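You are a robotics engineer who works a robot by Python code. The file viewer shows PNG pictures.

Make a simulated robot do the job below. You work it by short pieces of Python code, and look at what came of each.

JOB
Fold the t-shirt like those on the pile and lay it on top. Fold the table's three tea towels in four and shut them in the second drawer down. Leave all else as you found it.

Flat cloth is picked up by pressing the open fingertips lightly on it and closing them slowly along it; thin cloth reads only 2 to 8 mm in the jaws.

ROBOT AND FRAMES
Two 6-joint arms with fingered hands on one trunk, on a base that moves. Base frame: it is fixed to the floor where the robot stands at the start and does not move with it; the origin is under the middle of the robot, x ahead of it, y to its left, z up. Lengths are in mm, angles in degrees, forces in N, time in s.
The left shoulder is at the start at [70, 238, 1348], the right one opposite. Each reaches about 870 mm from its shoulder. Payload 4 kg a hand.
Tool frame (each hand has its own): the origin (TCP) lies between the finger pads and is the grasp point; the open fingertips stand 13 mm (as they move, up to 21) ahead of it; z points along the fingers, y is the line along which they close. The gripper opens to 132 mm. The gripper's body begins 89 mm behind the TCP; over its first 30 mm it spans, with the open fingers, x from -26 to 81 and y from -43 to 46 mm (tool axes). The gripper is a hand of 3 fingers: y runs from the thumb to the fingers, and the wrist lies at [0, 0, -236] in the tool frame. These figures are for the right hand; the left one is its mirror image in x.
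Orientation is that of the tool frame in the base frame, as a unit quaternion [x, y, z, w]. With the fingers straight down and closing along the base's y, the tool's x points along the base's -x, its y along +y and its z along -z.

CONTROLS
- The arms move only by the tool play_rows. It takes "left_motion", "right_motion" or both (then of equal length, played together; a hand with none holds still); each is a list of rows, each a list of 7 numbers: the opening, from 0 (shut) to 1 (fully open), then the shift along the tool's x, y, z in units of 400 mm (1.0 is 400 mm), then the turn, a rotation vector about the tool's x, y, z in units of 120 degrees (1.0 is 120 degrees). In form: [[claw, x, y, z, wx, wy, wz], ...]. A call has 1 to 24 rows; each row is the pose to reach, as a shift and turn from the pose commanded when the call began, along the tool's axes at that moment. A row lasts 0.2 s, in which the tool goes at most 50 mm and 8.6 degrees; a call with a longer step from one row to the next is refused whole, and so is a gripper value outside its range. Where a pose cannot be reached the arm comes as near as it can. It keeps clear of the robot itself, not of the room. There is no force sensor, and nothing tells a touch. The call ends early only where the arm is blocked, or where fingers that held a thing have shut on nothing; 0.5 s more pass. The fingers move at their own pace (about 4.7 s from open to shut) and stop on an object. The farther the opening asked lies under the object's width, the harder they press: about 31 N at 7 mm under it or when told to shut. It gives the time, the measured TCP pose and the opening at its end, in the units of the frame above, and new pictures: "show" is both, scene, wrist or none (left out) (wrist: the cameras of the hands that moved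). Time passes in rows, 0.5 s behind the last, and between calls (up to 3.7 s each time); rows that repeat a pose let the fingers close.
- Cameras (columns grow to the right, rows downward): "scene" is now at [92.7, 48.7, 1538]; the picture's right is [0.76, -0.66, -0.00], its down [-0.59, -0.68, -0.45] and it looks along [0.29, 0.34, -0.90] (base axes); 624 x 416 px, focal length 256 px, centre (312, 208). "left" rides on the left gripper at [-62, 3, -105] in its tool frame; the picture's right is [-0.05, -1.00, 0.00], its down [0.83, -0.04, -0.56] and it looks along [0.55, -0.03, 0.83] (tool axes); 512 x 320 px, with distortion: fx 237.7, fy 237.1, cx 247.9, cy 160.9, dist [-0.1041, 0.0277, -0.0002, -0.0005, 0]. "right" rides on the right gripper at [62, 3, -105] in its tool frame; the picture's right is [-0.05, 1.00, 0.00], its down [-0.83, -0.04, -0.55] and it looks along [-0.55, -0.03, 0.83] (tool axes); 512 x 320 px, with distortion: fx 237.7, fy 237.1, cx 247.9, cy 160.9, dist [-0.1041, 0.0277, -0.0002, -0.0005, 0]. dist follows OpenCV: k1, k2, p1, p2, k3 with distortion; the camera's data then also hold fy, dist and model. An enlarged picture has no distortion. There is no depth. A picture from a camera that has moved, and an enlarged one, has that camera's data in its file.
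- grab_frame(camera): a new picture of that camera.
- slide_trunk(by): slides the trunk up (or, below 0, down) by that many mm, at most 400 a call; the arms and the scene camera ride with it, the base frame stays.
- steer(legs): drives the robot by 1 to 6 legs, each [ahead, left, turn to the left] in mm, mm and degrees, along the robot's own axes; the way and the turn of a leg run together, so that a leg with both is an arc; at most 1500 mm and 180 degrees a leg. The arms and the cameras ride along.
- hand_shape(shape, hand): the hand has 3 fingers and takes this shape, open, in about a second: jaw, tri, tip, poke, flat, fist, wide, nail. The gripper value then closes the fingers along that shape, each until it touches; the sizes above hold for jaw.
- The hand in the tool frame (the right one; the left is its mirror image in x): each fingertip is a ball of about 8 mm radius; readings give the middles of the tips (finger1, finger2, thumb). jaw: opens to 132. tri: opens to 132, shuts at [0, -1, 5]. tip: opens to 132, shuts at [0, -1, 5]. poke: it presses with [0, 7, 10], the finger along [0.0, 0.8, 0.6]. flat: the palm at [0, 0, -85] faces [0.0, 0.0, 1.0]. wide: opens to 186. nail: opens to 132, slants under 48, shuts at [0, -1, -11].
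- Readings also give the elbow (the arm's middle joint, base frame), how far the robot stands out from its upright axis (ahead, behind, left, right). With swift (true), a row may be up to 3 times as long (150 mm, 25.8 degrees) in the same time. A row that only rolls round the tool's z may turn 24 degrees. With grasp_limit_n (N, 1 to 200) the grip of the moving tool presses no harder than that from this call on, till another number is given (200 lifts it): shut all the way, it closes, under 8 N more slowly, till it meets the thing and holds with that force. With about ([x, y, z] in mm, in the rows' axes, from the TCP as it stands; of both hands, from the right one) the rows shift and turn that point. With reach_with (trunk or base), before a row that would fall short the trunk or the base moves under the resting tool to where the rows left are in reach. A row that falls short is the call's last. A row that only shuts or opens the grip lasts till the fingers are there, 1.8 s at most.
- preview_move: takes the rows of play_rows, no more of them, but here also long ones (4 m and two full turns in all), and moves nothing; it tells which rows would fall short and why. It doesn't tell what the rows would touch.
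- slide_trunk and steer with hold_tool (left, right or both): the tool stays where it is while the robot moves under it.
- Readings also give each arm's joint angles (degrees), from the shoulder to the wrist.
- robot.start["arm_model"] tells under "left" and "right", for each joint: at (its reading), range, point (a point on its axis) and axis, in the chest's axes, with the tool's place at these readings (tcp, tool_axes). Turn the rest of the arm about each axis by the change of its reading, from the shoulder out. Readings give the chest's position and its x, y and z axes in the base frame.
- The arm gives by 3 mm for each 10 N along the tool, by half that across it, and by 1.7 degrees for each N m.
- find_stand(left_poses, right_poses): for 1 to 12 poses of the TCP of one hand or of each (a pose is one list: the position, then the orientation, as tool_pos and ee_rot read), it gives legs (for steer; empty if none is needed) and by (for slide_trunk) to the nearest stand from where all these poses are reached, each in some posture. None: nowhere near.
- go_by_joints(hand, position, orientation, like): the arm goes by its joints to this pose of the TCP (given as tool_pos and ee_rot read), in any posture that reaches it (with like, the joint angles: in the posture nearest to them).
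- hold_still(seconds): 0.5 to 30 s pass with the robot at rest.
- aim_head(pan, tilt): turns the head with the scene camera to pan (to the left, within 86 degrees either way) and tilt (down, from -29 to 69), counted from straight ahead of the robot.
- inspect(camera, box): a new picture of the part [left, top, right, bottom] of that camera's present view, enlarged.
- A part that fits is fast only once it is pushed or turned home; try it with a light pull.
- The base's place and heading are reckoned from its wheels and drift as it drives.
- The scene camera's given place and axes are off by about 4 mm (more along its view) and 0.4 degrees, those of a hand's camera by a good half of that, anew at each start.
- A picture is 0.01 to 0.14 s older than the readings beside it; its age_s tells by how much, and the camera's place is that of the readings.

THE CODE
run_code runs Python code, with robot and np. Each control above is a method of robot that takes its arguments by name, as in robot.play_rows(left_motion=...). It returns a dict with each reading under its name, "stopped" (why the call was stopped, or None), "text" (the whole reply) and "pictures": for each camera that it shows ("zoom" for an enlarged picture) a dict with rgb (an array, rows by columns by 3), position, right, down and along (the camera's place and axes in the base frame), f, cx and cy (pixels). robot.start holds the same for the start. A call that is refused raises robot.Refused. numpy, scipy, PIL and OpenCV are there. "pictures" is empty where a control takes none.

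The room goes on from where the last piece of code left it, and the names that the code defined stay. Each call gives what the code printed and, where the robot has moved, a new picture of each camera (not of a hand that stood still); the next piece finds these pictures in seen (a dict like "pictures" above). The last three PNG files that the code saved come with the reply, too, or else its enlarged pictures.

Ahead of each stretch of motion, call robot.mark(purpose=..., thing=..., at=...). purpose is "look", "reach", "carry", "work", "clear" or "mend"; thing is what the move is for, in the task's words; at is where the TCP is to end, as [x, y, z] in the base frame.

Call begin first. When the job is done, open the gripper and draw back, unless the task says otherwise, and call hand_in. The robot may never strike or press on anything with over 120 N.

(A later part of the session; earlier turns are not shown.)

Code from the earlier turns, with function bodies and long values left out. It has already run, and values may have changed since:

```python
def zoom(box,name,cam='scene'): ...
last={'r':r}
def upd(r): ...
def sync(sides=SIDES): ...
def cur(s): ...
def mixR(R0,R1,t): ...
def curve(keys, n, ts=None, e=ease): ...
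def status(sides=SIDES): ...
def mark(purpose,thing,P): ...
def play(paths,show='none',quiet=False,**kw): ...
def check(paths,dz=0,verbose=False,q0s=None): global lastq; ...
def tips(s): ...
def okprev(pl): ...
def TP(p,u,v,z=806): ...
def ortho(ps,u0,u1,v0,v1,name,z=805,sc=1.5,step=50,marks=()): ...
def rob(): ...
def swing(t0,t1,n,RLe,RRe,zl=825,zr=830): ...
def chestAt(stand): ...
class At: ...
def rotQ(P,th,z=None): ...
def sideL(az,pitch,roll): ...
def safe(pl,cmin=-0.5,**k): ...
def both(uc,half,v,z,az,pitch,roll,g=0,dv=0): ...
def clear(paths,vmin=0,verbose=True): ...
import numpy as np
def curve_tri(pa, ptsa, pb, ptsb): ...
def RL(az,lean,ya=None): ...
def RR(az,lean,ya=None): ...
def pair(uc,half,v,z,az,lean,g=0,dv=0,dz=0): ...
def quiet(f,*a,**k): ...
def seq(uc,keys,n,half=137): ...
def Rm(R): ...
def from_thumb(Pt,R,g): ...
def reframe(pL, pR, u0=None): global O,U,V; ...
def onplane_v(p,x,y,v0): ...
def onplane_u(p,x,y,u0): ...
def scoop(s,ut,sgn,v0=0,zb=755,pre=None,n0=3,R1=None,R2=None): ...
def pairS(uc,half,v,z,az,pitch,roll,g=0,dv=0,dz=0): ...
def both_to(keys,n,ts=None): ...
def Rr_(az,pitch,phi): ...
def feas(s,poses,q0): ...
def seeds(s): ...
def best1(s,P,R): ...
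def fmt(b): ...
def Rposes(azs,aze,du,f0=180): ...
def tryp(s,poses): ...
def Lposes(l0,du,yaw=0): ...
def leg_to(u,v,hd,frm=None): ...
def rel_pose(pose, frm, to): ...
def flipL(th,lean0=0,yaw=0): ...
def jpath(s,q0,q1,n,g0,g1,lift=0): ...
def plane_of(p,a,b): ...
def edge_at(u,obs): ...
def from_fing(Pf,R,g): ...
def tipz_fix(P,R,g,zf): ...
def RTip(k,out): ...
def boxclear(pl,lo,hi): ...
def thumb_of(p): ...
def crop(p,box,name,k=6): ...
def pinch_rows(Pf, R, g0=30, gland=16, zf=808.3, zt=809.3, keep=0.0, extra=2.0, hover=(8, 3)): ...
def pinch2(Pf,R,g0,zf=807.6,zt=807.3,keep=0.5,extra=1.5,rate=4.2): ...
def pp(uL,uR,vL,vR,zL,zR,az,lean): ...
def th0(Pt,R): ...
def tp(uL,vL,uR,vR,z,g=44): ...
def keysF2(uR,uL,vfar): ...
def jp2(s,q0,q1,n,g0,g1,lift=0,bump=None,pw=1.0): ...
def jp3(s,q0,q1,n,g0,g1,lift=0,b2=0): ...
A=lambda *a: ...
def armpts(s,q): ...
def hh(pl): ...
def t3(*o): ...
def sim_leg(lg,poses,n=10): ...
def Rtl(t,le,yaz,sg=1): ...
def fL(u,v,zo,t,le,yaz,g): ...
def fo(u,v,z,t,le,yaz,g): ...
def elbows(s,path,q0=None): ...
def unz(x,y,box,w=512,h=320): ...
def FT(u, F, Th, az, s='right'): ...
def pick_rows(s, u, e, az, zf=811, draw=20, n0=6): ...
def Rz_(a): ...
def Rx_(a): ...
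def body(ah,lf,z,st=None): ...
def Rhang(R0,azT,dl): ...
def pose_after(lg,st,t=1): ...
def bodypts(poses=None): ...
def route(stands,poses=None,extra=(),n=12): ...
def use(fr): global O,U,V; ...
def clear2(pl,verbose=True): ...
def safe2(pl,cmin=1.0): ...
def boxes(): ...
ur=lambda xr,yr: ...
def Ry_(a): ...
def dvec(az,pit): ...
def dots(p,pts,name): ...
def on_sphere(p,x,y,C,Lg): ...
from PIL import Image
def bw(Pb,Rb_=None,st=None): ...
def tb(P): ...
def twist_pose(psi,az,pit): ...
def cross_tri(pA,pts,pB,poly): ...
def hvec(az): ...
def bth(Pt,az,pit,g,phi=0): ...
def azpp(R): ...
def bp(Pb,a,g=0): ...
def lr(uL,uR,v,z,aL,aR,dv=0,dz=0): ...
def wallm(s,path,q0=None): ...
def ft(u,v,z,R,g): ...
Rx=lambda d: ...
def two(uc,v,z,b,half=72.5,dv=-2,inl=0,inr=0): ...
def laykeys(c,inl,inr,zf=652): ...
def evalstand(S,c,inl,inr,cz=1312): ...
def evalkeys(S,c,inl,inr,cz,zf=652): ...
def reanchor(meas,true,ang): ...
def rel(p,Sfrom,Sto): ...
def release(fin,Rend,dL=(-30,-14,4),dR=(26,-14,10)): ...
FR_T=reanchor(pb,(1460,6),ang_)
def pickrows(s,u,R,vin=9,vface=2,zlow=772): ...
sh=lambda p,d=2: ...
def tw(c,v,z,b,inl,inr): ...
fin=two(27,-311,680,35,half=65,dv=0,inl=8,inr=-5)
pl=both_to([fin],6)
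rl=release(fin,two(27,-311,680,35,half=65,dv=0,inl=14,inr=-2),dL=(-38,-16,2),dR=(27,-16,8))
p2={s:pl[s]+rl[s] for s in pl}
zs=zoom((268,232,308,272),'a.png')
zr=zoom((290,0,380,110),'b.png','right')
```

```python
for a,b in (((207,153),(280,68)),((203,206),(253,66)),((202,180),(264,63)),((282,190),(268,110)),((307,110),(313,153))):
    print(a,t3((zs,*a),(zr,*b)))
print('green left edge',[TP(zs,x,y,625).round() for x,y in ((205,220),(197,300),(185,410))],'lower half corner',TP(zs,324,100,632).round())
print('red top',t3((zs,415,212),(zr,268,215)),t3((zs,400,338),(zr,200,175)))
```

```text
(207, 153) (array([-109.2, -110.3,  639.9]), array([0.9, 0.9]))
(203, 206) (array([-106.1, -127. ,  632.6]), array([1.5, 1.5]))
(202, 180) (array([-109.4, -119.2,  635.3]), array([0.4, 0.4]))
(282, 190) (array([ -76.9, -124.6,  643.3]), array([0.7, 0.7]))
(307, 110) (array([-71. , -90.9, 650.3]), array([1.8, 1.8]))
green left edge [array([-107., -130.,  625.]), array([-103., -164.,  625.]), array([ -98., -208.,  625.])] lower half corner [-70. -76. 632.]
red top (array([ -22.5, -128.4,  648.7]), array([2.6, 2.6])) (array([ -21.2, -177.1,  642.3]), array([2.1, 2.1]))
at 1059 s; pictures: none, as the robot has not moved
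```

```python
RS=two(0,0,0,38,inl=22)[0][1]; print(azpp(RS))
DZ=-115
kL=from_thumb(A(-96,-175,668-DZ),RS,36); kR=bp((100,385,915),(131,26,12),62)
k1L=(cur('left')[0]+A(-2,10,45),mixR(cur('left')[1],RS,0.5),36); k1R=(cur('right')[0]+A(4,-4,60),cur('right')[1],42)
pl=both_to([(k1L,k1R),(kL,kR)],9); print(safe2(pl,cmin=8))
q0s=dict(lastq)
with At((*[float(x) for x in rob()],1312+DZ)):
    st_=[from_thumb(A(*p),RS,36) for p in ((-96,-175,668),(-96,-160,650),(-96,-146,639),(-96,-134,637),(-95,-122,636),(-94,-111,634),(-93,-101,631.5),(-92,-92,630.5),(-91,-85,630.5),(-91,-84,640),(-92,-88,662))]
    print(check({'left':st_},q0s=q0s)); print({k:boxclear({'left':st_},*b)['left'] for k,b in boxes().items()}); print(elbows('left',st_,q0s['left'])[:,1,0].min())
    print([(p[0]+p[1]@A(0,26,5)).round().tolist() for p in st_[2::3]])
```

```text
(np.float64(65.1), np.float64(50.9), np.float64(-15.6))
left n 9 err 0.0@4 body 5.0@6 step 30 2.0 min [-11.  -4.  77.  18. -60. -40.] max [ 14.  -1.  95.  36. -46. -22.]
right n 9 err 0.0@5 body 1.9@2 step 31 3.7 min [-36.  -7.  86.  40. -52. -49.] max [-14.   0. 128.  52. -45. -41.]
clear2 {'left': ((15.5, 'wall'), 'elbow-wall', 47), 'right': ((24.6, 'front'), 'elbow-wall', 477)}
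True
left n 11 err 0.0@8 body 5.2@0 step 23 0.0 min [ 15.  -5.  27.  18. -58. -31.] max [ 41.  -4.  76.  26. -36. -22.]
True
{'cab': 33.5, 'top': 106.1, 'wall': 20.0, 'h1': 27.8, 'h3': 109.9, 'front': 128.4, 'floor': 5.8, 'sideL': 41.7, 'sideR': 229.3}
-141.25854331891338
[[-92.0, -104.0, 670.0], [-90.0, -69.0, 665.0], [-87.0, -43.0, 662.0]]
at 1059 s; pictures: scene
```

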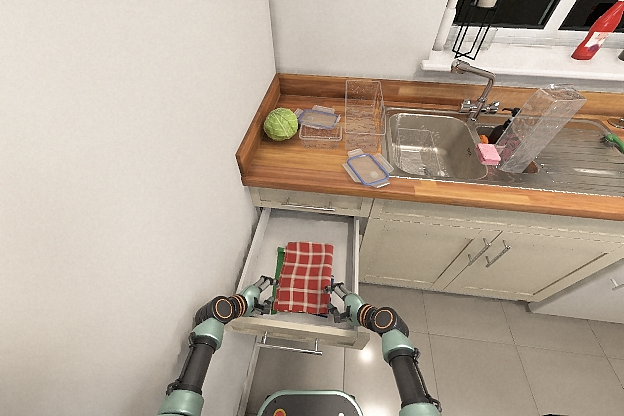

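```python
mark('mend','green tea towel, curled corner',st_[-3][0])
r=play(pl,quiet=True)
if not r['bad']:
    r=upd(robot.slide_trunk(by=DZ)); sync(); print(r['stopped']); status()
    zl=zoom((130,20,390,220),'c.png','left')
```

```text
None
left at [ -94.5 -155.8  687.7] off [0. 0. 0.] ang 0.0 gap 34.4 tips [[-11.9, 24.6, 4.9], [11.8, 24.8, 5.6], [0.3, -26.9, 4.2]] q [13.8, -4.4, 0.0, 77.4, 18.3, -58.3, -21.9]
right at [ 159.9 -363.7  800.5] off [0. 0. 0.] ang 0.0 gap 61.6 tips [[12.4, 37.8, 4.7], [-11.8, 38.9, 4.5], [0.0, -40.2, 3.8]] q [-36.3, 0.8, 0.0, 128.8, 51.9, -48.5, -48.2]
t 1063.6 chest z 1197.0
at 1064 s; pictures: scene, right, left, c.png
```

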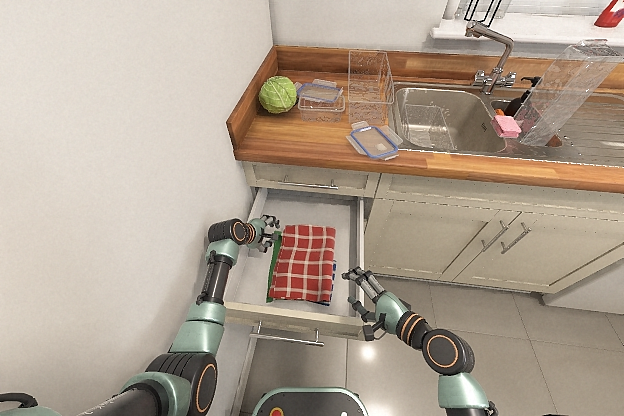

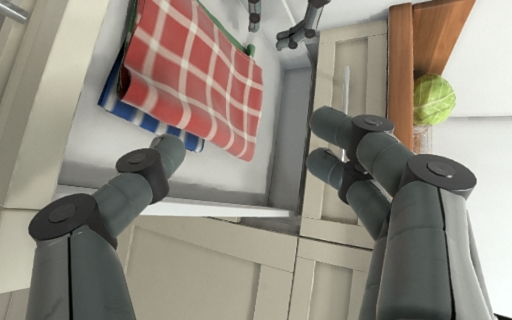

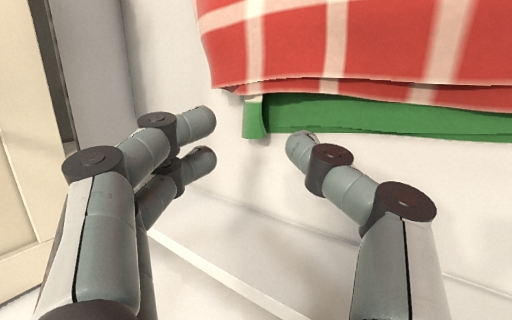

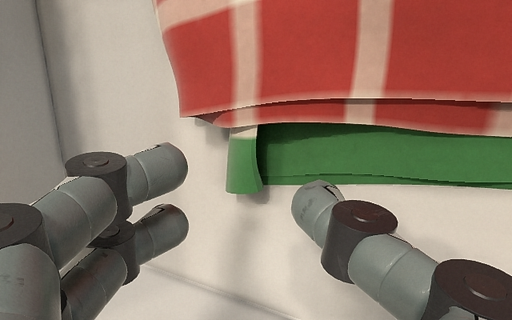

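```python
print([TP(zl,x,y,z).round() for x,y,z in ((226,192,635),(262,190,633),(240,140,640),(300,184,620),(300,135,640))])
st_=[from_thumb(A(*p),RS,36) for p in ((-96,-163,654),(-96,-150,640),(-96,-138,634.5),(-96,-127,634),(-95,-116,634),(-94,-106,632.5),(-93,-97,630.5),(-92,-89,630),(-91,-82,630),(-91,-81,640),(-93,-88,664))]
if safe2({'left':st_},cmin=4):
    r=play({'left':st_},show='wrist')
    zl=zoom((130,20,430,260),'c.png','left'); zs=zoom((250,200,320,270),'a.png')
```

```text
[array([-105., -109.,  635.]), array([-101., -131.,  633.]), array([ -77., -123.,  640.]), array([ -99., -145.,  620.]), array([ -74., -154.,  640.])]
left n 11 err 0.0@2 body 5.3@0 step 25 0.0 min [ 17.  -5.  27.  19. -55. -31.] max [ 41.  -4.  71.  26. -37. -23.]
clear2 {'left': ((5.3, 'floor'), 'elbow-wall', 33)}
left at [-92.3 -69.6 683.7] off [-0.2 -0.7  0.2] ang 0.1 gap 34.8 tips [[-11.9, 24.6, 4.9], [11.8, 24.8, 5.6], [0.3, -26.9, 4.2]] q [33.3, -4.6, 0.0, 47.6, 20.1, -48.0, -24.0]
t 1066.2 chest z 1197.0
at 1066 s; pictures: scene, left, c.png, a.png
```

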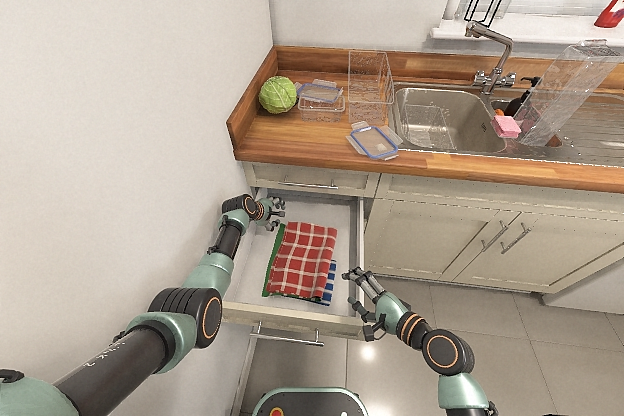

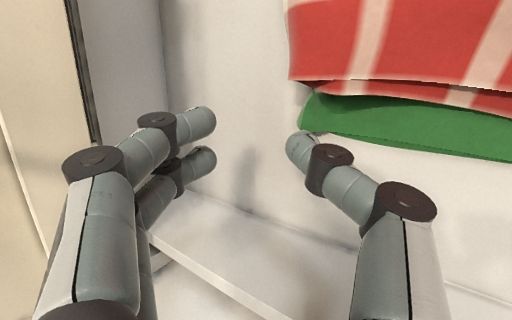

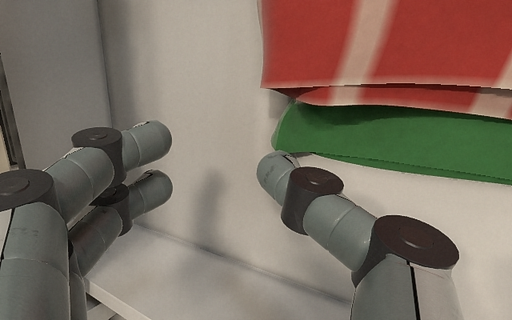

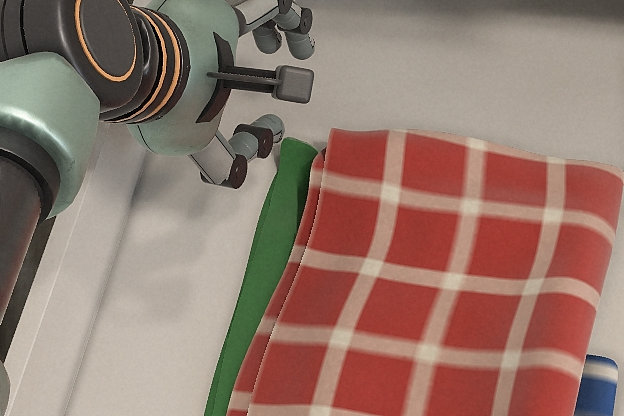

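```python
k1=(A(-84,-150,735),cur('left')[1],44); k2=bp((-105,400,800),(57,30,-12),62)
L=curve([cur('left'),k1,k2],12)
if safe2({'left':L},cmin=8):
    mark('clear','green tea towel',k2[0]+A(0,0,115))
    r=play({'left':L},quiet=True)
    r=upd(robot.slide_trunk(by=115)); sync(); print(r['stopped']); status()
    zs=zoom((245,215,385,345),'a.png')
    ortho(zs,-200,200,-420,20,'o1.png',z=645,sc=1.8,step=50)
```

```text
left n 12 err 0.0@1 body 1.1@11 step 34 3.1 min [-36.  -8.  56.  15. -66. -41.] max [ 29.  -5. 131.  38. -50. -19.]
clear2 {'left': ((24.2, 'wall'), 'elbow-wall', 42)}
left hand would fall short: row 12 (row 12: the arm would meet the robot's body; short by 3.0 mm and 0.0 degrees; the last pose is in reach with the trunk moved by 50.0 mm; with reach_with the robot looks for a place from which the rows are in reach)
left fingertips at the last pose, as now bent (base frame): [[-51.0, 369.0, 821.0], [-44.0, 392.0, 816.0], [-77.0, 380.0, 775.0]]
at 1066 s; pictures: scene
```

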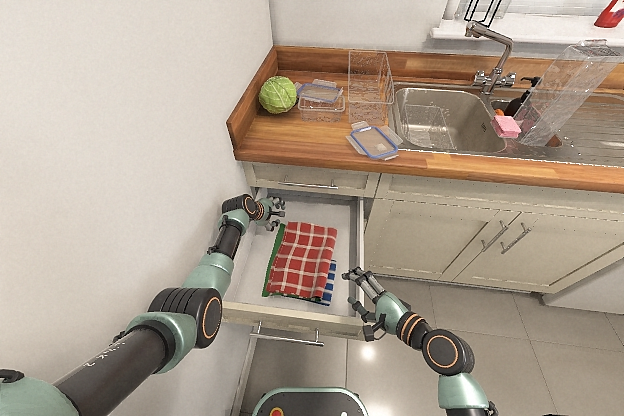

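```python
k2=bp((-118,400,790),(55,29,-12),62)
L=curve([cur('left'),k1,k2],12)
if safe2({'left':L},cmin=8):
    mark('clear','green tea towel',k2[0]+A(0,0,115))
    r=play({'left':L},quiet=True)
    r=upd(robot.slide_trunk(by=115)); sync(); print(r['stopped']); status()
    zs=zoom((245,215,385,345),'a.png')
    ortho(zs,-200,200,-420,20,'o1.png',z=645,sc=1.8,step=50)
```

```text
left n 12 err 0.0@1 body 3.0@3 step 34 3.3 min [-35.  -6.  55.  15. -66. -40.] max [ 30.   0. 128.  44. -46. -19.]
clear2 {'left': ((21.6, 'wall'), 'elbow-wall', 42)}
None
left at [ -59.4 -375.   903.7] off [0. 0. 0.] ang 0.0 gap 61.2 tips [[-11.7, 37.9, 5.2], [11.2, 38.1, 6.1], [0.6, -39.9, 3.6]] q [-34.8, -0.3, 0.0, 128.0, 43.4, -46.7, -40.1]
right at [ 159.7 -363.6  914.9] off [0. 0. 0.] ang 0.0 gap 61.6 tips [[12.4, 37.8, 4.7], [-11.8, 38.9, 4.5], [0.0, -40.2, 3.8]] q [-36.1, 0.7, 0.0, 128.6, 51.9, -48.5, -48.3]
t 1071.5 chest z 1311.7
at 1071 s; pictures: scene, right, left, a.png, o1.png
```

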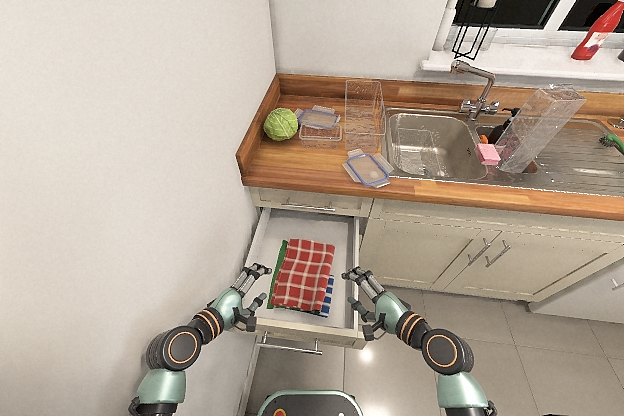

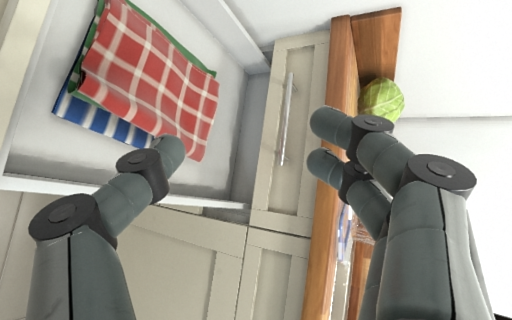

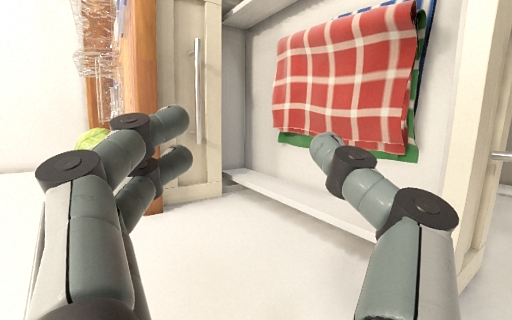

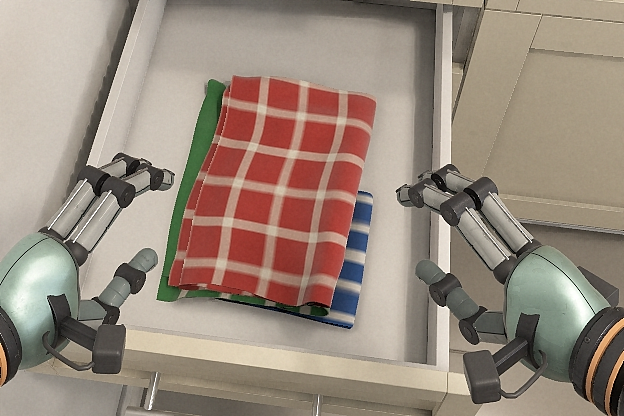

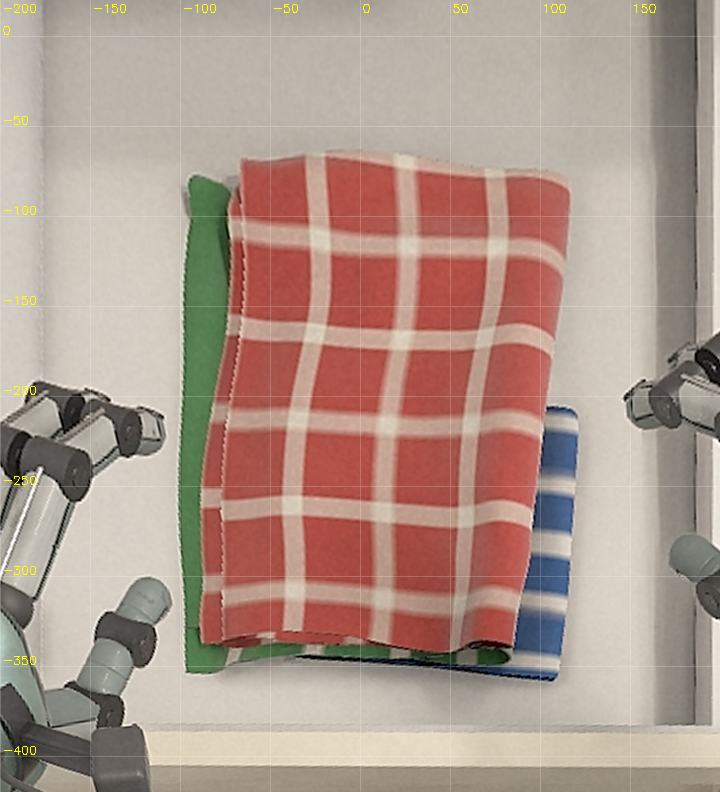

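```python
use(FR_T); sync(); st=tuple(float(x) for x in rob()); print(st); h=st[2]%360
legs=route([(st[0]-130,st[1]+10,st[2]),(780,-465,st[2]-92),(550,-462,st[2]-h-2)],n=16); print(legs)
mark('reach','orange tea towel, hem corners',(620,-5,815))
r=upd(robot.steer(legs=legs)); sync(); print(r['stopped'],rob()); status()
ps=r['pictures']['scene']; zs=zoom((255,200,375,305),'a.png')
```

```text
(1152.0617640525488, -471.900444067276, -175.31143008892838)
{'wall': 9, 'counter': 213, 'table': 48, 'shelf': 322}
[[-20.592696198357196, -128.74758585419053, 0.0], [180.94757176063982, -200.64513929528573, -92.0], [186.19442775914032, 179.23161814008344, -94.68856991107162]]
None (np.float64(549.6383158299517), np.float64(-476.54791989785633), np.float64(0.5885699110716018))
left at [426.8 -78.3 904.6] off [0. 0. 0.] ang 0.0 gap 61.2 tips [[-11.7, 37.9, 5.2], [11.2, 38.1, 6.1], [0.6, -39.9, 3.6]] q [-34.9, -0.2, 0.0, 128.1, 43.6, -46.6, -40.0]
right at [645.5 -91.9 915.3] off [0. 0. 0.] ang 0.0 gap 61.6 tips [[12.4, 37.8, 4.7], [-11.8, 38.9, 4.5], [0.0, -40.2, 3.8]] q [-36.1, 0.7, 0.0, 128.6, 51.9, -48.5, -48.3]
t 1080.5 chest z 1311.8
at 1080 s; pictures: scene, right, left, a.png
```

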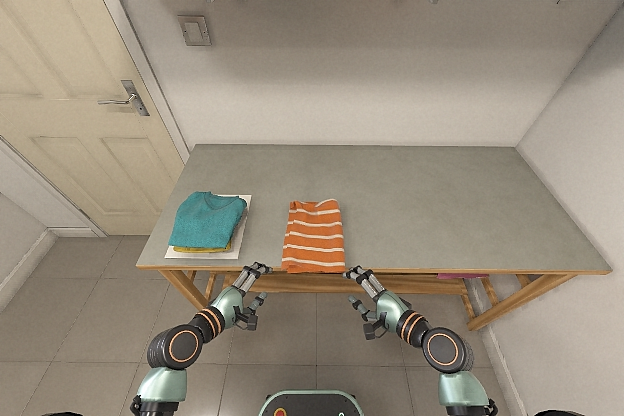

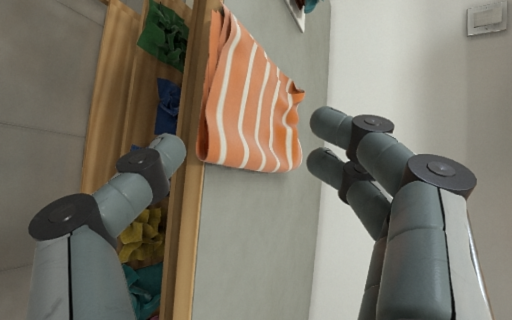

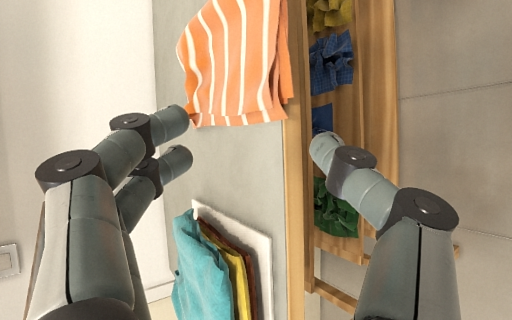

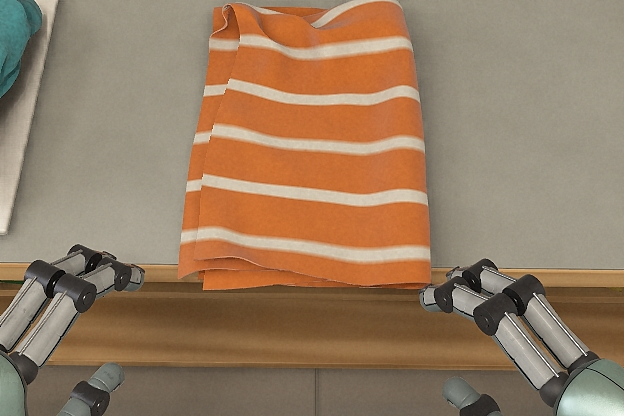

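```python
za=zoom((121,246,181,286),'x.png'); zb=zoom((564,251,624,291),'y.png')
im=Image.new('RGB',(1248,416)); im.paste(Image.fromarray(za['rgb']),(0,0)); im.paste(Image.fromarray(zb['rgb']),(624,0)); im.save('a.png')
zl=zoom((230,40,330,150),'b.png','left'); zr=zoom((170,80,270,190),'c.png','right')
```

```text
at 1080 s; pictures: a.png, b.png, c.png
```

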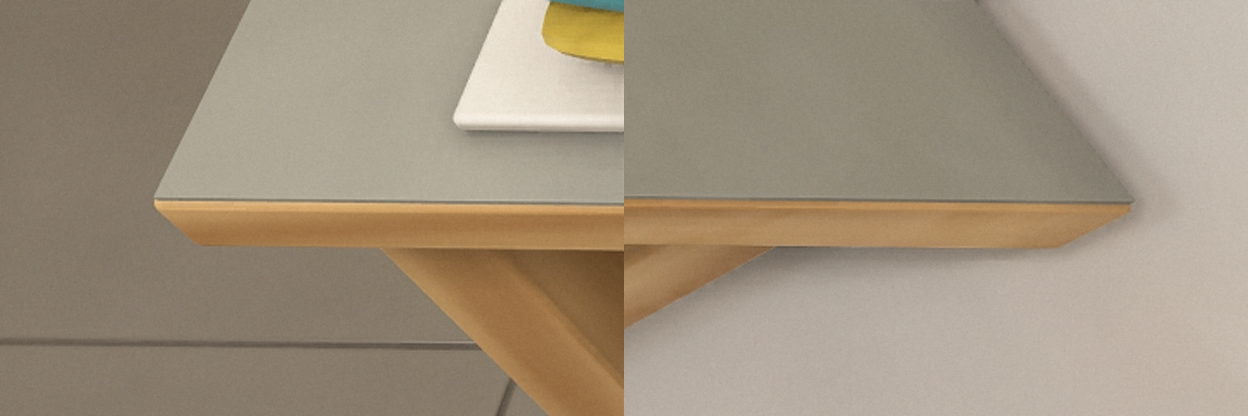

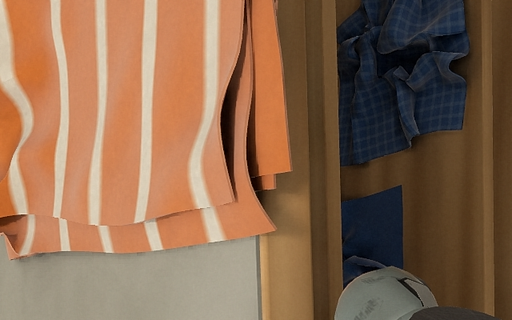

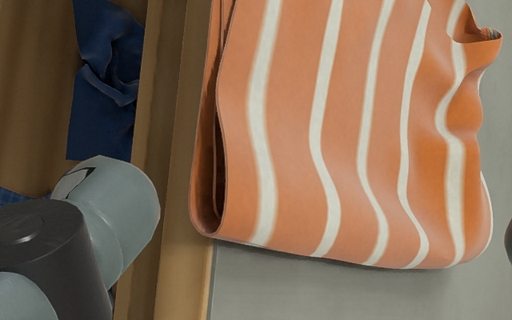

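```python
pa=TP(za,155,198,802); pb=TP(zb,510,201,802); print(pa,pb,np.linalg.norm(pb-pa))
ang_=np.degrees(np.arctan2(*(pb-pa)[[1,0]]))
FR_T=reanchor(pb,(1460,6),ang_); use(FR_T); sync(); print(ang_,rob()); status()
print('edge L cam',TP(zl,256,240,802),TP(zl,259,315,802),'R cam',TP(zr,216,245,802),TP(zr,210,318,802),'scene',TP(zs,160,264,802),TP(zs,440,267,802))
print('L top',t3((zl,235,202),(zs,197,258)),'3rd',t3((zl,277,230),(zs,177,280)),'2nd',t3((zl,291,171),(zs,203,290)),'bottom',[TP(zl,275,189,z).round() for z in (800,804)])
print('R crease',t3((zr,205,237),(zs,431,283)),'lower',[TP(zr,189,200,z).round() for z in (800,805)],[TP(zr,203,80,z).round() for z in (800,805)],'top',cross_tri(zr,[(226,200),(217,100),(228,30)],zs,[(431,283),(390,284),(340,280),(300,272),(260,265),(230,257),(197,258)]))
print('far',[TP(zs,x,y,815).round() for x,y in ((213,8),(228,3),(400,2),(320,28))])
```

```text
[  2.3  22.5 802. ] [1460.    17.2  802. ] 1457.7131982839783
-0.20905623030882547 (np.float64(551.4882088426505), np.float64(-491.07007058728465), np.float64(0.7976261413804195))
left at [427.2 -93.2 904.6] off [0. 0. 0.] ang 0.0 gap 61.2 tips [[-11.7, 37.9, 5.2], [11.2, 38.1, 6.1], [0.6, -39.9, 3.6]] q [-34.9, -0.2, 0.0, 128.1, 43.6, -46.6, -40.0]
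right at [ 646.  -106.   915.3] off [0. 0. 0.] ang 0.0 gap 61.6 tips [[12.4, 37.8, 4.7], [-11.8, 38.9, 4.5], [0.0, -40.2, 3.8]] q [-36.1, 0.7, 0.0, 128.6, 51.9, -48.5, -48.3]
t 1080.5 chest z 1311.8
edge L cam [451.8  -0.1 802. ] [423.1  -0.2 802. ] R cam [652.1  -1.3 802. ] [681.1  -0.4 802. ] scene [436.5   5.9 802. ] [653.2   6.  802. ]
L top (array([466.3,   9. , 805. ]), array([1.3, 1.3])) 3rd (array([452.7,  -7.4, 799.4]), array([2.4, 2.4])) 2nd (array([473. , -15.8, 799.6]), array([2.3, 2.3])) bottom [array([470.,  -9., 800.]), array([469., -14., 804.])]
R crease (array([647.6,  -4.8, 798.1]), array([1.9, 1.9])) lower [array([636., -17., 800.]), array([637., -23., 805.])] [array([590., -16., 800.]), array([592., -22., 805.])] top [(array([635.8, -14.7, 815.8]), np.float64(0.5)), (array([594.3,  -5.4, 798.3]), np.float64(0.1)), (array([563.6,  -0.3, 795.9]), np.float64(0.1))]
far [array([461., 259., 815.]), array([475., 265., 815.]), array([635., 269., 815.]), array([560., 236., 815.])]
at 1080 s; pictures: none, as the robot has not moved
```

```python
aL1=Rr_(48,20,0); aR1=Rr_(129,20,0)
def pickrows2(s,u,R,vface=1.5):
    sg=-1 if s=='left' else 1
    rows=curve([cur(s),ft(u+sg*24,vface-55,786,R,60),ft(u,vface-9.5,783,R,56)],10)
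    rows+=[ft(u,vface+dv,z,R,g) for dv,z,g in ((-9.3,789,54),(-9.3,796,52),(-9.3,802,51),(-7.5,807.5,50),(-3.5,811,50),(2,812,50),(8,812,50))]
    return rows
pl={'left':pickrows2('left',494,aL1),'right':pickrows2('right',626,aR1)}
print(clear({s:sh(p,1.5) for s,p in pl.items()},verbose=False),hh(pl))
if check(pl) and okprev(pl):
    r=play(pl,show='wrist')
    zs=zoom((265,225,365,295),'a.png')
    zl=zoom((140,40,400,220),'b.png','left'); zr=zoom((120,40,380,220),'c.png','right')
```

```text
{'left': (1.2, 12, 2), 'right': (1.2, 12, 2)} 63.9
left n 17 err 0.0@0 body 1.8@14 step 20 3.5 min [-34.  -7.  91.  47. -45. -87.] max [-12.  -0. 125.  70. -41. -45.]
right n 17 err 0.0@6 body 4.6@14 step 20 2.3 min [-35.  -5.  93.  54. -47. -86.] max [-14.   0. 125.  74. -37. -52.]
left at [498.8  15.5 845.2] off [-0.4  0.2 -0.1] ang 0.3 gap 50.0 tips [[-12.6, 32.3, 5.2], [11.8, 33.2, 5.2], [0.2, -34.6, 3.9]] q [-12.2, -7.5, 0.0, 95.3, 60.7, -44.0, -78.9]
right at [620.3  15.9 845.2] off [-0.8  0.3 -0.1] ang 0.3 gap 50.0 tips [[13.0, 32.3, 5.0], [-12.6, 31.9, 4.6], [0.0, -35.3, 3.6]] q [-14.4, -4.3, 0.0, 97.2, 63.4, -39.8, -77.0]
t 1084.7 chest z 1311.7
at 1085 s; pictures: scene, right, left, a.png, b.png, c.png
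```

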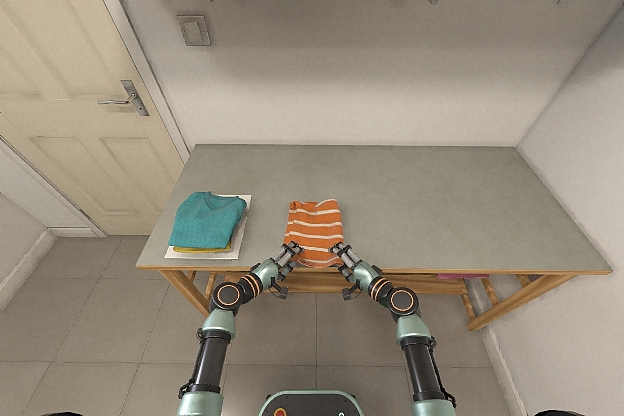

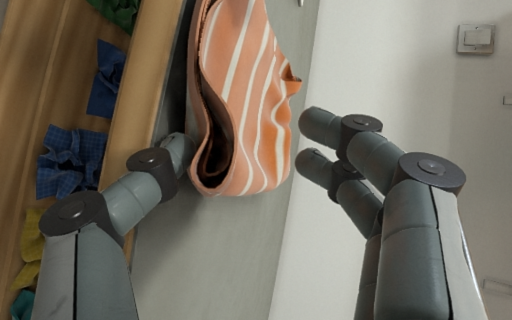

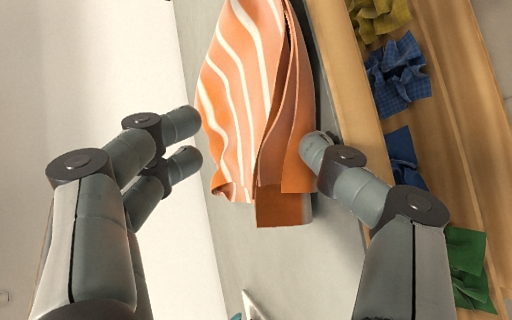

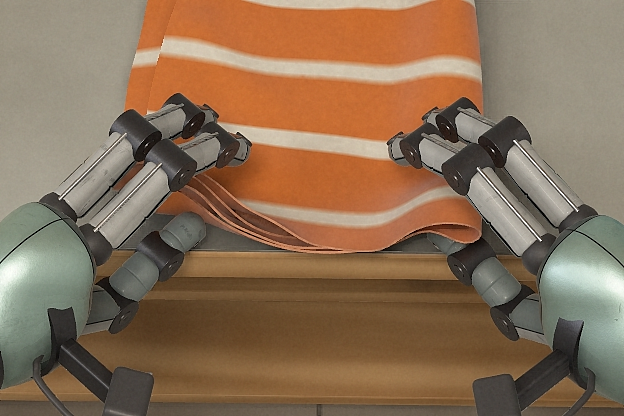

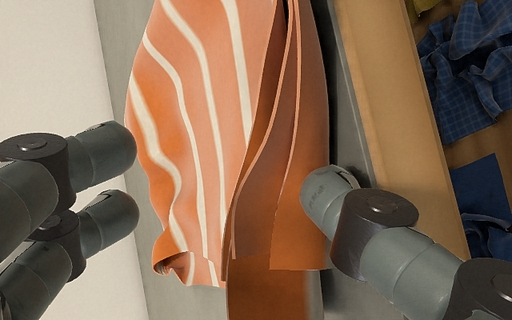

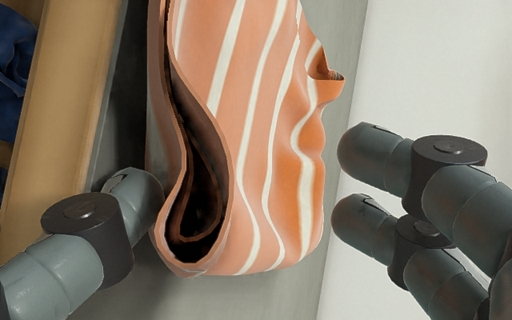

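```python
aL3=Rx(-40)@Rr_(47,20,0); aR3=Rx(-22)@Rr_(131,20,0)
L=curve([cur('left'),ft(494,18,813,mixR(aL1,aL3,0.2),58),ft(494,27,814.5,mixR(aL1,aL3,0.55),62),ft(493,32,815.5,aL3,60)],10)
Rr=curve([cur('right'),ft(626,17,813.5,mixR(aR1,aR3,0.4),54),ft(626,24,814.5,aR3,54)],10)
pl={'left':L,'right':Rr}
print([(p[0]+p[1]@A(0,p[2]/2+8,5)).round().tolist() for p in L[::3]]); clear(pl)
if check(pl) and okprev(pl):
    r=play(pl,show='wrist')
    zs=zoom((265,215,365,285),'a.png')
    zl=zoom((140,40,400,220),'b.png','left'); zr=zoom((120,40,380,220),'c.png','right')
```

```text
[[511.0, 34.0, 877.0], [512.0, 62.0, 878.0], [513.0, 84.0, 869.0], [512.0, 94.0, 858.0]]
clear {'left': (3.1, 0, 2), 'right': (2.8, 0, 2)}
left n 10 err 0.0@6 body 1.8@1 step 7 5.0 min [-11.  -8.  84.  35. -76. -74.] max [ 12.  -6.  96.  57. -46. -30.]
right n 10 err 0.0@4 body 4.8@0 step 4 2.7 min [-14.  -4.  96.  41. -60. -73.] max [ -2.  -3.  98.  60. -41. -42.]
left at [499.2  62.1 840.9] off [-0.3  0.3  0.8] ang 0.3 gap 60.0 tips [[-12.2, 38.2, 5.5], [12.1, 38.1, 4.4], [0.2, -39.0, 2.9]] q [11.6, -6.2, 0.0, 84.3, 35.0, -76.6, -29.2]
right at [620.   43.6 844.4] off [-0.3  0.4 -0.3] ang 0.3 gap 53.2 tips [[12.1, 34.2, 4.5], [-12.2, 35.1, 5.0], [-0.5, -36.6, 4.4]] q [-2.4, -3.0, 0.0, 96.3, 42.1, -60.3, -42.6]
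t 1087.5 chest z 1311.7
at 1088 s; pictures: scene, right, left, a.png, b.png, c.png
```

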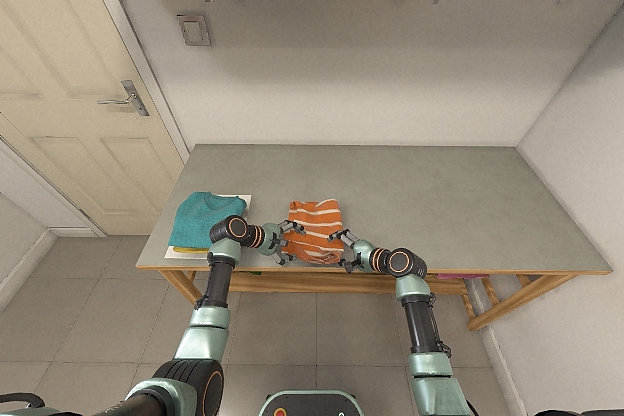

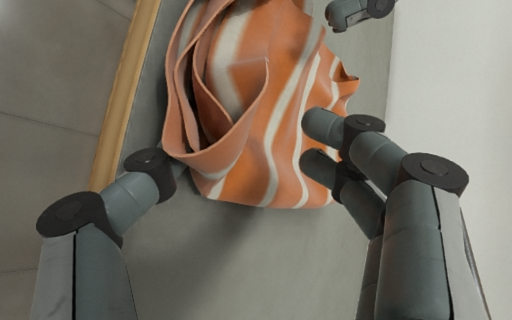

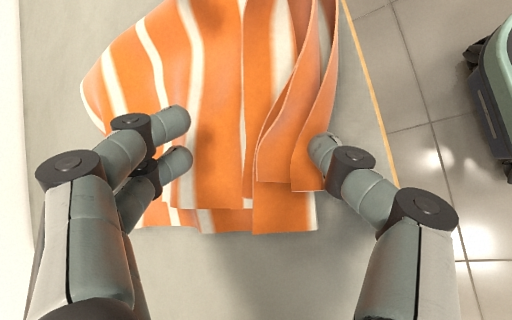

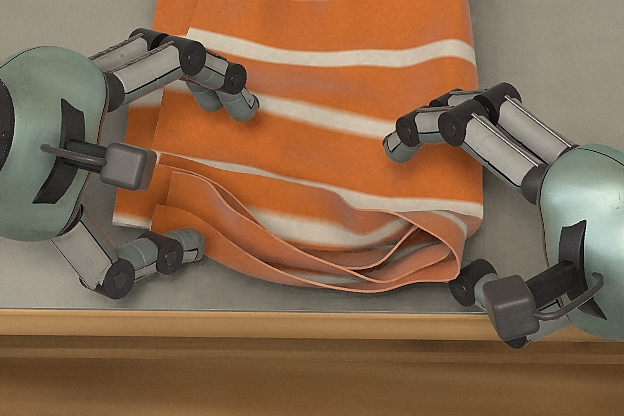

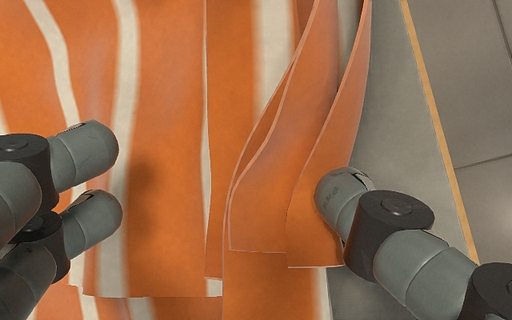

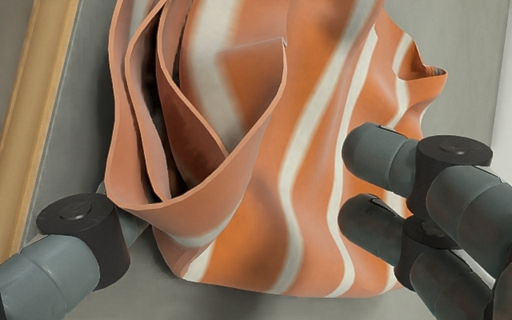

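```python
zs2=zoom((280,232,345,270),'a.png'); zl2=zoom((215,90,335,250),'b.png','left'); zr2=zoom((150,0,330,180),'c.png','right')
```

```text
at 1088 s; pictures: a.png, b.png, c.png
```

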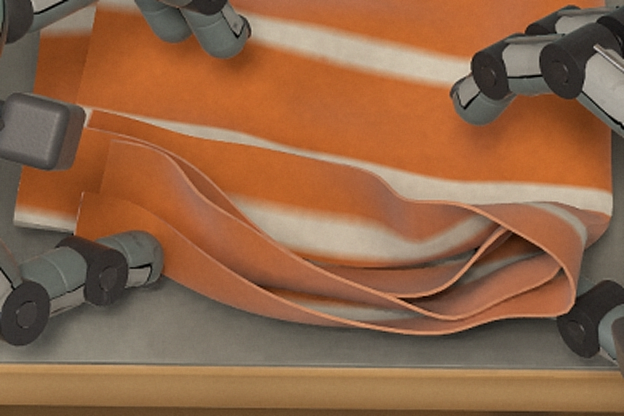

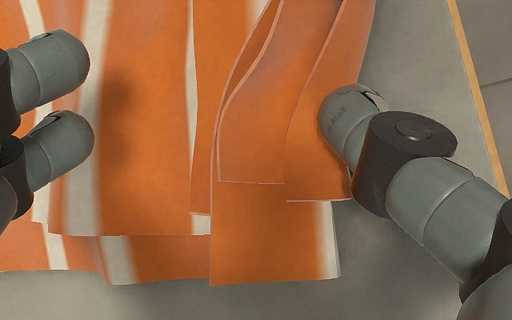

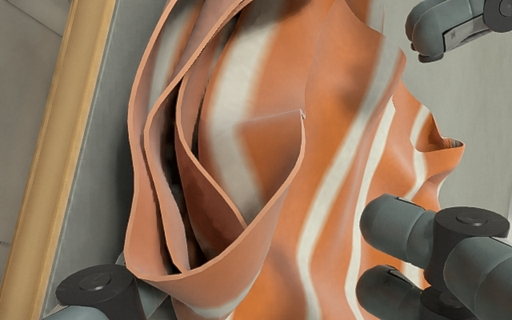

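```python
print('top corner',t3((zs2,92,110),(zl2,190,211)),'2nd',t3((zs2,112,140),(zl2,219,181)),'1st',t3((zs2,79,193),(zl2,286,201)))
hem4=[(92,110),(130,118),(170,130),(220,143),(280,152),(340,165),(375,176),(400,198),(450,201),(490,212),(530,235),(565,270),(573,305)]
print('top hem',[(p.round().tolist(),float(e)) for p,e in cross_tri(zl2,[(192,150),(194,80),(193,10)],zs2,hem4)])
print('top hem R',[(p.round().tolist(),float(e)) for p,e in cross_tri(zr2,[(303,115),(300,160),(275,200),(240,238),(200,268),(160,279),(127,262)],zs2,hem4)])
print('surface stripe',[(p.round().tolist(),float(e)) for p,e in cross_tri(zl2,[(85,190),(88,100),(98,30)],zs2,[(100,-8),(200,12),(260,28),(330,48),(400,63),(470,72)])])
print('surface R',[(p.round().tolist(),float(e)) for p,e in cross_tri(zr2,[(305,260),(335,175),(372,95)],zs2,[(170,127),(260,145),(340,163),(420,185),(500,193),(610,200)])])
print(tips('left'),tips('right'))
```

```text
top corner (array([474.8,  73.2, 841.2]), array([1.9, 1.9])) 2nd (array([481.9,  55.9, 851.7]), array([1.4, 1.4])) 1st (array([473.6,  39.7, 849.6]), array([0.8, 0.8]))
top hem [([498.0, 98.0, 793.0], 0.1), ([533.0, 108.0, 764.0], 0.0), ([557.0, 93.0, 779.0], 0.0)]
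top hem R [([561.0, 57.0, 835.0], 0.0), ([593.0, 31.0, 859.0], 0.0), ([619.0, -5.0, 885.0], 0.0), ([614.0, 31.0, 842.0], 0.8), ([619.0, 59.0, 793.0], 1.1), ([629.0, 31.0, 808.0], 0.1), ([628.0, 14.0, 822.0], 6.1)]
surface stripe [([490.0, 136.0, 816.0], 0.1), ([524.0, 127.0, 815.0], 0.3), ([554.0, 124.0, 806.0], 0.2)]
surface R [([620.0, 29.0, 868.0], 0.0), ([601.0, 27.0, 874.0], 0.2), ([584.0, 24.0, 881.0], 0.2)]
[[520.6  87.9 863.6]
 [502.  100.1 853.7]
 [491.8  31.9 817.1]] [[600.5  58.7 871.4]
 [618.3  74.3 865.8]
 [625.8  24.7 813.3]]
at 1088 s; pictures: none, as the robot has not moved
```

```python
def oriY(azy,ely,lean):
    y=A(np.cos(np.radians(azy))*np.cos(np.radians(ely)),np.sin(np.radians(azy))*np.cos(np.radians(ely)),np.sin(np.radians(ely)))
    d=A(0,0,-1)-y*(A(0,0,-1)@y); d/=np.linalg.norm(d); rgt=np.cross(y,A(0,0,1)); rgt/=np.linalg.norm(rgt)
    z=np.cos(np.radians(lean))*d+np.sin(np.radians(lean))*rgt
    return np.stack([np.cross(y,z),y,z],1)
def ftips(p): return [(p[0]+p[1]@A(x,p[2]/2+8,5)).round(1).tolist() for x in (-12,12)]
qL=np.array(last['r']['left_joint angles'])
for azy in (90,98):
  for lean in (24,28,32):
    p=ft(500,32,816,oriY(azy,10,lean),56); print(azy,lean,round(feas('left',[p],qL)[0],1),ftips(p),round(feas('left',[ft(500,32,817,oriY(azy,30,lean),0)],qL)[0],1))
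print([TP(zs2,x,y,838).round().tolist() for x,y in hem4])
```

```text
90 24 -3.6 [[511.4, 103.2, 832.6], [489.4, 104.9, 823.0]] -7.8
90 28 -1.4 [[511.1, 103.1, 833.4], [489.9, 105.0, 822.3]] -4.7
90 32 0.7 [[510.7, 102.9, 834.1], [490.4, 105.1, 821.6]] -1.8
98 24 -4.4 [[501.3, 104.1, 832.6], [479.4, 102.7, 823.0]] -11.2
98 28 -2.2 [[501.1, 103.9, 833.4], [479.8, 102.9, 822.3]] -8.1
98 32 0.0 [[500.7, 103.7, 834.1], [480.3, 103.1, 821.6]] -4.9
[[474.0, 77.0, 838.0], [486.0, 74.0, 838.0], [499.0, 70.0, 838.0], [516.0, 65.0, 838.0], [535.0, 62.0, 838.0], [555.0, 58.0, 838.0], [566.0, 54.0, 838.0], [574.0, 46.0, 838.0], [590.0, 45.0, 838.0], [602.0, 41.0, 838.0], [614.0, 33.0, 838.0], [625.0, 21.0, 838.0], [627.0, 9.0, 838.0]]
at 1088 s; pictures: none, as the robot has not moved
```

```python
from scipy.optimize import least_squares
def lowf(Pt,vz,azy,lean):
    def f(x):
        p=ft(*Pt,oriY(azy,x[0],lean),x[1]); t=p[0]+p[1]@A(12,x[1]/2+8,5); return [t[1]-vz[0],t[2]-vz[1]]
    x=least_squares(f,[20,30]).x; return ft(*Pt,oriY(azy,x[0],lean),float(max(0,x[1]))),x
PT=(497,32,816)
p1,x=lowf(PT,(101,838),86,36); p2,x2=lowf(PT,(94,825.5),90,36); p3,x3=lowf(PT,(84,824.5),90,36)
print(x,x2,x3,ftips(p3))
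L=curve([cur('left'),p1,p2],7)+[lowf(PT,(89,824.5),90,36)[0],p3]
if safe({'left':L},cmin=1):
    mark('mend','orange tea towel, toppled hem',p3[0])
    r=play({'left':L},show='wrist')
    zs=zoom((265,215,365,285),'a.png')
    zl=zoom((150,60,370,240),'b.png','left'); zr=zoom((200,0,380,110),'c.png','right')
```

```text
[24.1 54.5] [15.9 45.2] [17.9 35.1] [[507.3, 79.7, 837.9], [487.9, 84.0, 824.5]]
left n 9 err 0.0@4 body 2.3@8 step 3 4.2 min [ 12.  -7.  80.  30. -81. -27.] max [ 15.  -6.  84.  35. -76.  -6.]
clear {'left': (6.1, 0, 2)}
left at [494.6  55.9 828.6] off [-0.1 -0.4  1.4] ang 0.1 gap 26.4 tips [[-11.8, 16.3, 2.8], [11.7, 17.1, 3.6], [0.9, -13.1, -0.1]] q [13.0, -7.2, 0.0, 82.8, 29.4, -80.2, -6.9]
t 1090.0 chest z 1311.8
at 1091 s; pictures: scene, left, a.png, b.png, c.png
```

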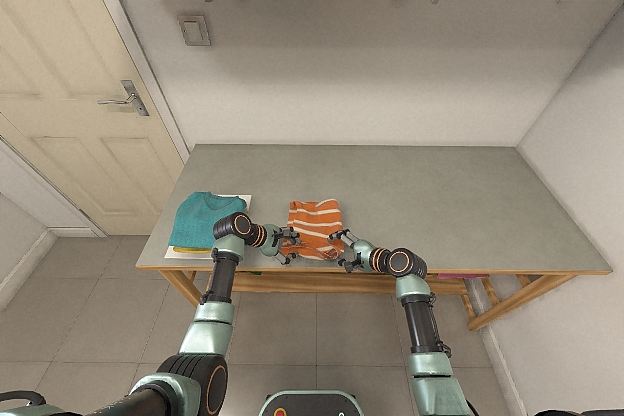

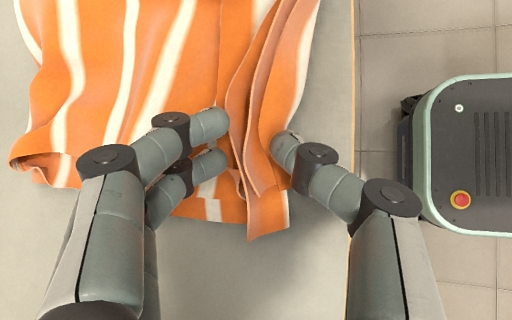

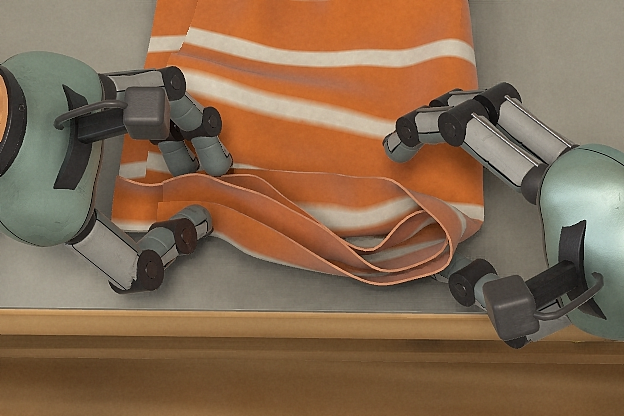

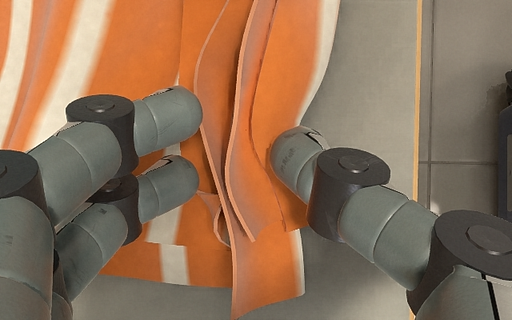

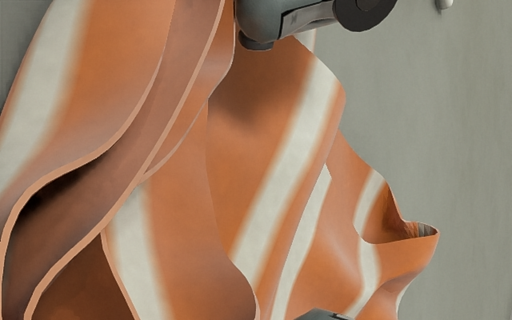

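```python
print(tips('left'),[round(p[2],1) for p in L]); print(last['r']['text'][:900])
zl=zoom((205,110,295,230),'b.png','left'); zr=zoom((240,0,330,60),'c.png','right'); zs=zoom((280,232,312,256),'a.png')
```

```text
[[505.8  70.  838. ]
 [487.2  75.2 824.5]
 [493.8  43.6 824.2]] [59.1, 57.9, 56.4, 54.8, 51.1, 47.7, 45.2, 40.1, 35.1]
time: 1090.0
left_tool_pos: [-884.7, -529.3, 828.6]
left_ee_rot: [0.675, -0.656, -0.326, -0.09]
left_finger_gap: 26.4
left_shape: jaw
left_fingertips: [[-11.8, 16.3, 2.8], [11.7, 17.1, 3.6], [0.9, -13.1, -0.1]]
left_joint angles: [13.0, -7.2, 0.0, 82.8, 29.4, -80.2, -6.9]
left_elbow: [-492.0, -622.0, 1009.0]
right_tool_pos: [-888.5, -403.2, 844.4]
right_ee_rot: [0.803, -0.381, -0.062, 0.455]
right_finger_gap: 53.2
right_shape: jaw
right_fingertips: [[12.1, 34.2, 4.5], [-12.2, 35.1, 5.0], [-0.5, -36.6, 4.4]]
right_joint angles: [-2.4, -3.0, 0.0, 96.3, 42.1, -60.3, -42.6]
right_elbow: [-468.0, -197.0, 991.0]
left joints allow a turn about the tool's z of: [160.0, -180.0]
trunk travel left (down, up): [-758.0, 182.0]
robot x, y, heading: [-349.4, -402.3, -171.8]
stands out: [600.0, 250.0, 300.0, 300.0]
chest position: [-353.5, -402.8, 1311.8]
chest axes: [[-0.9897, -0.1429, -0.0017], [0.142
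at 1091 s; pictures: b.png, c.png, a.png
```

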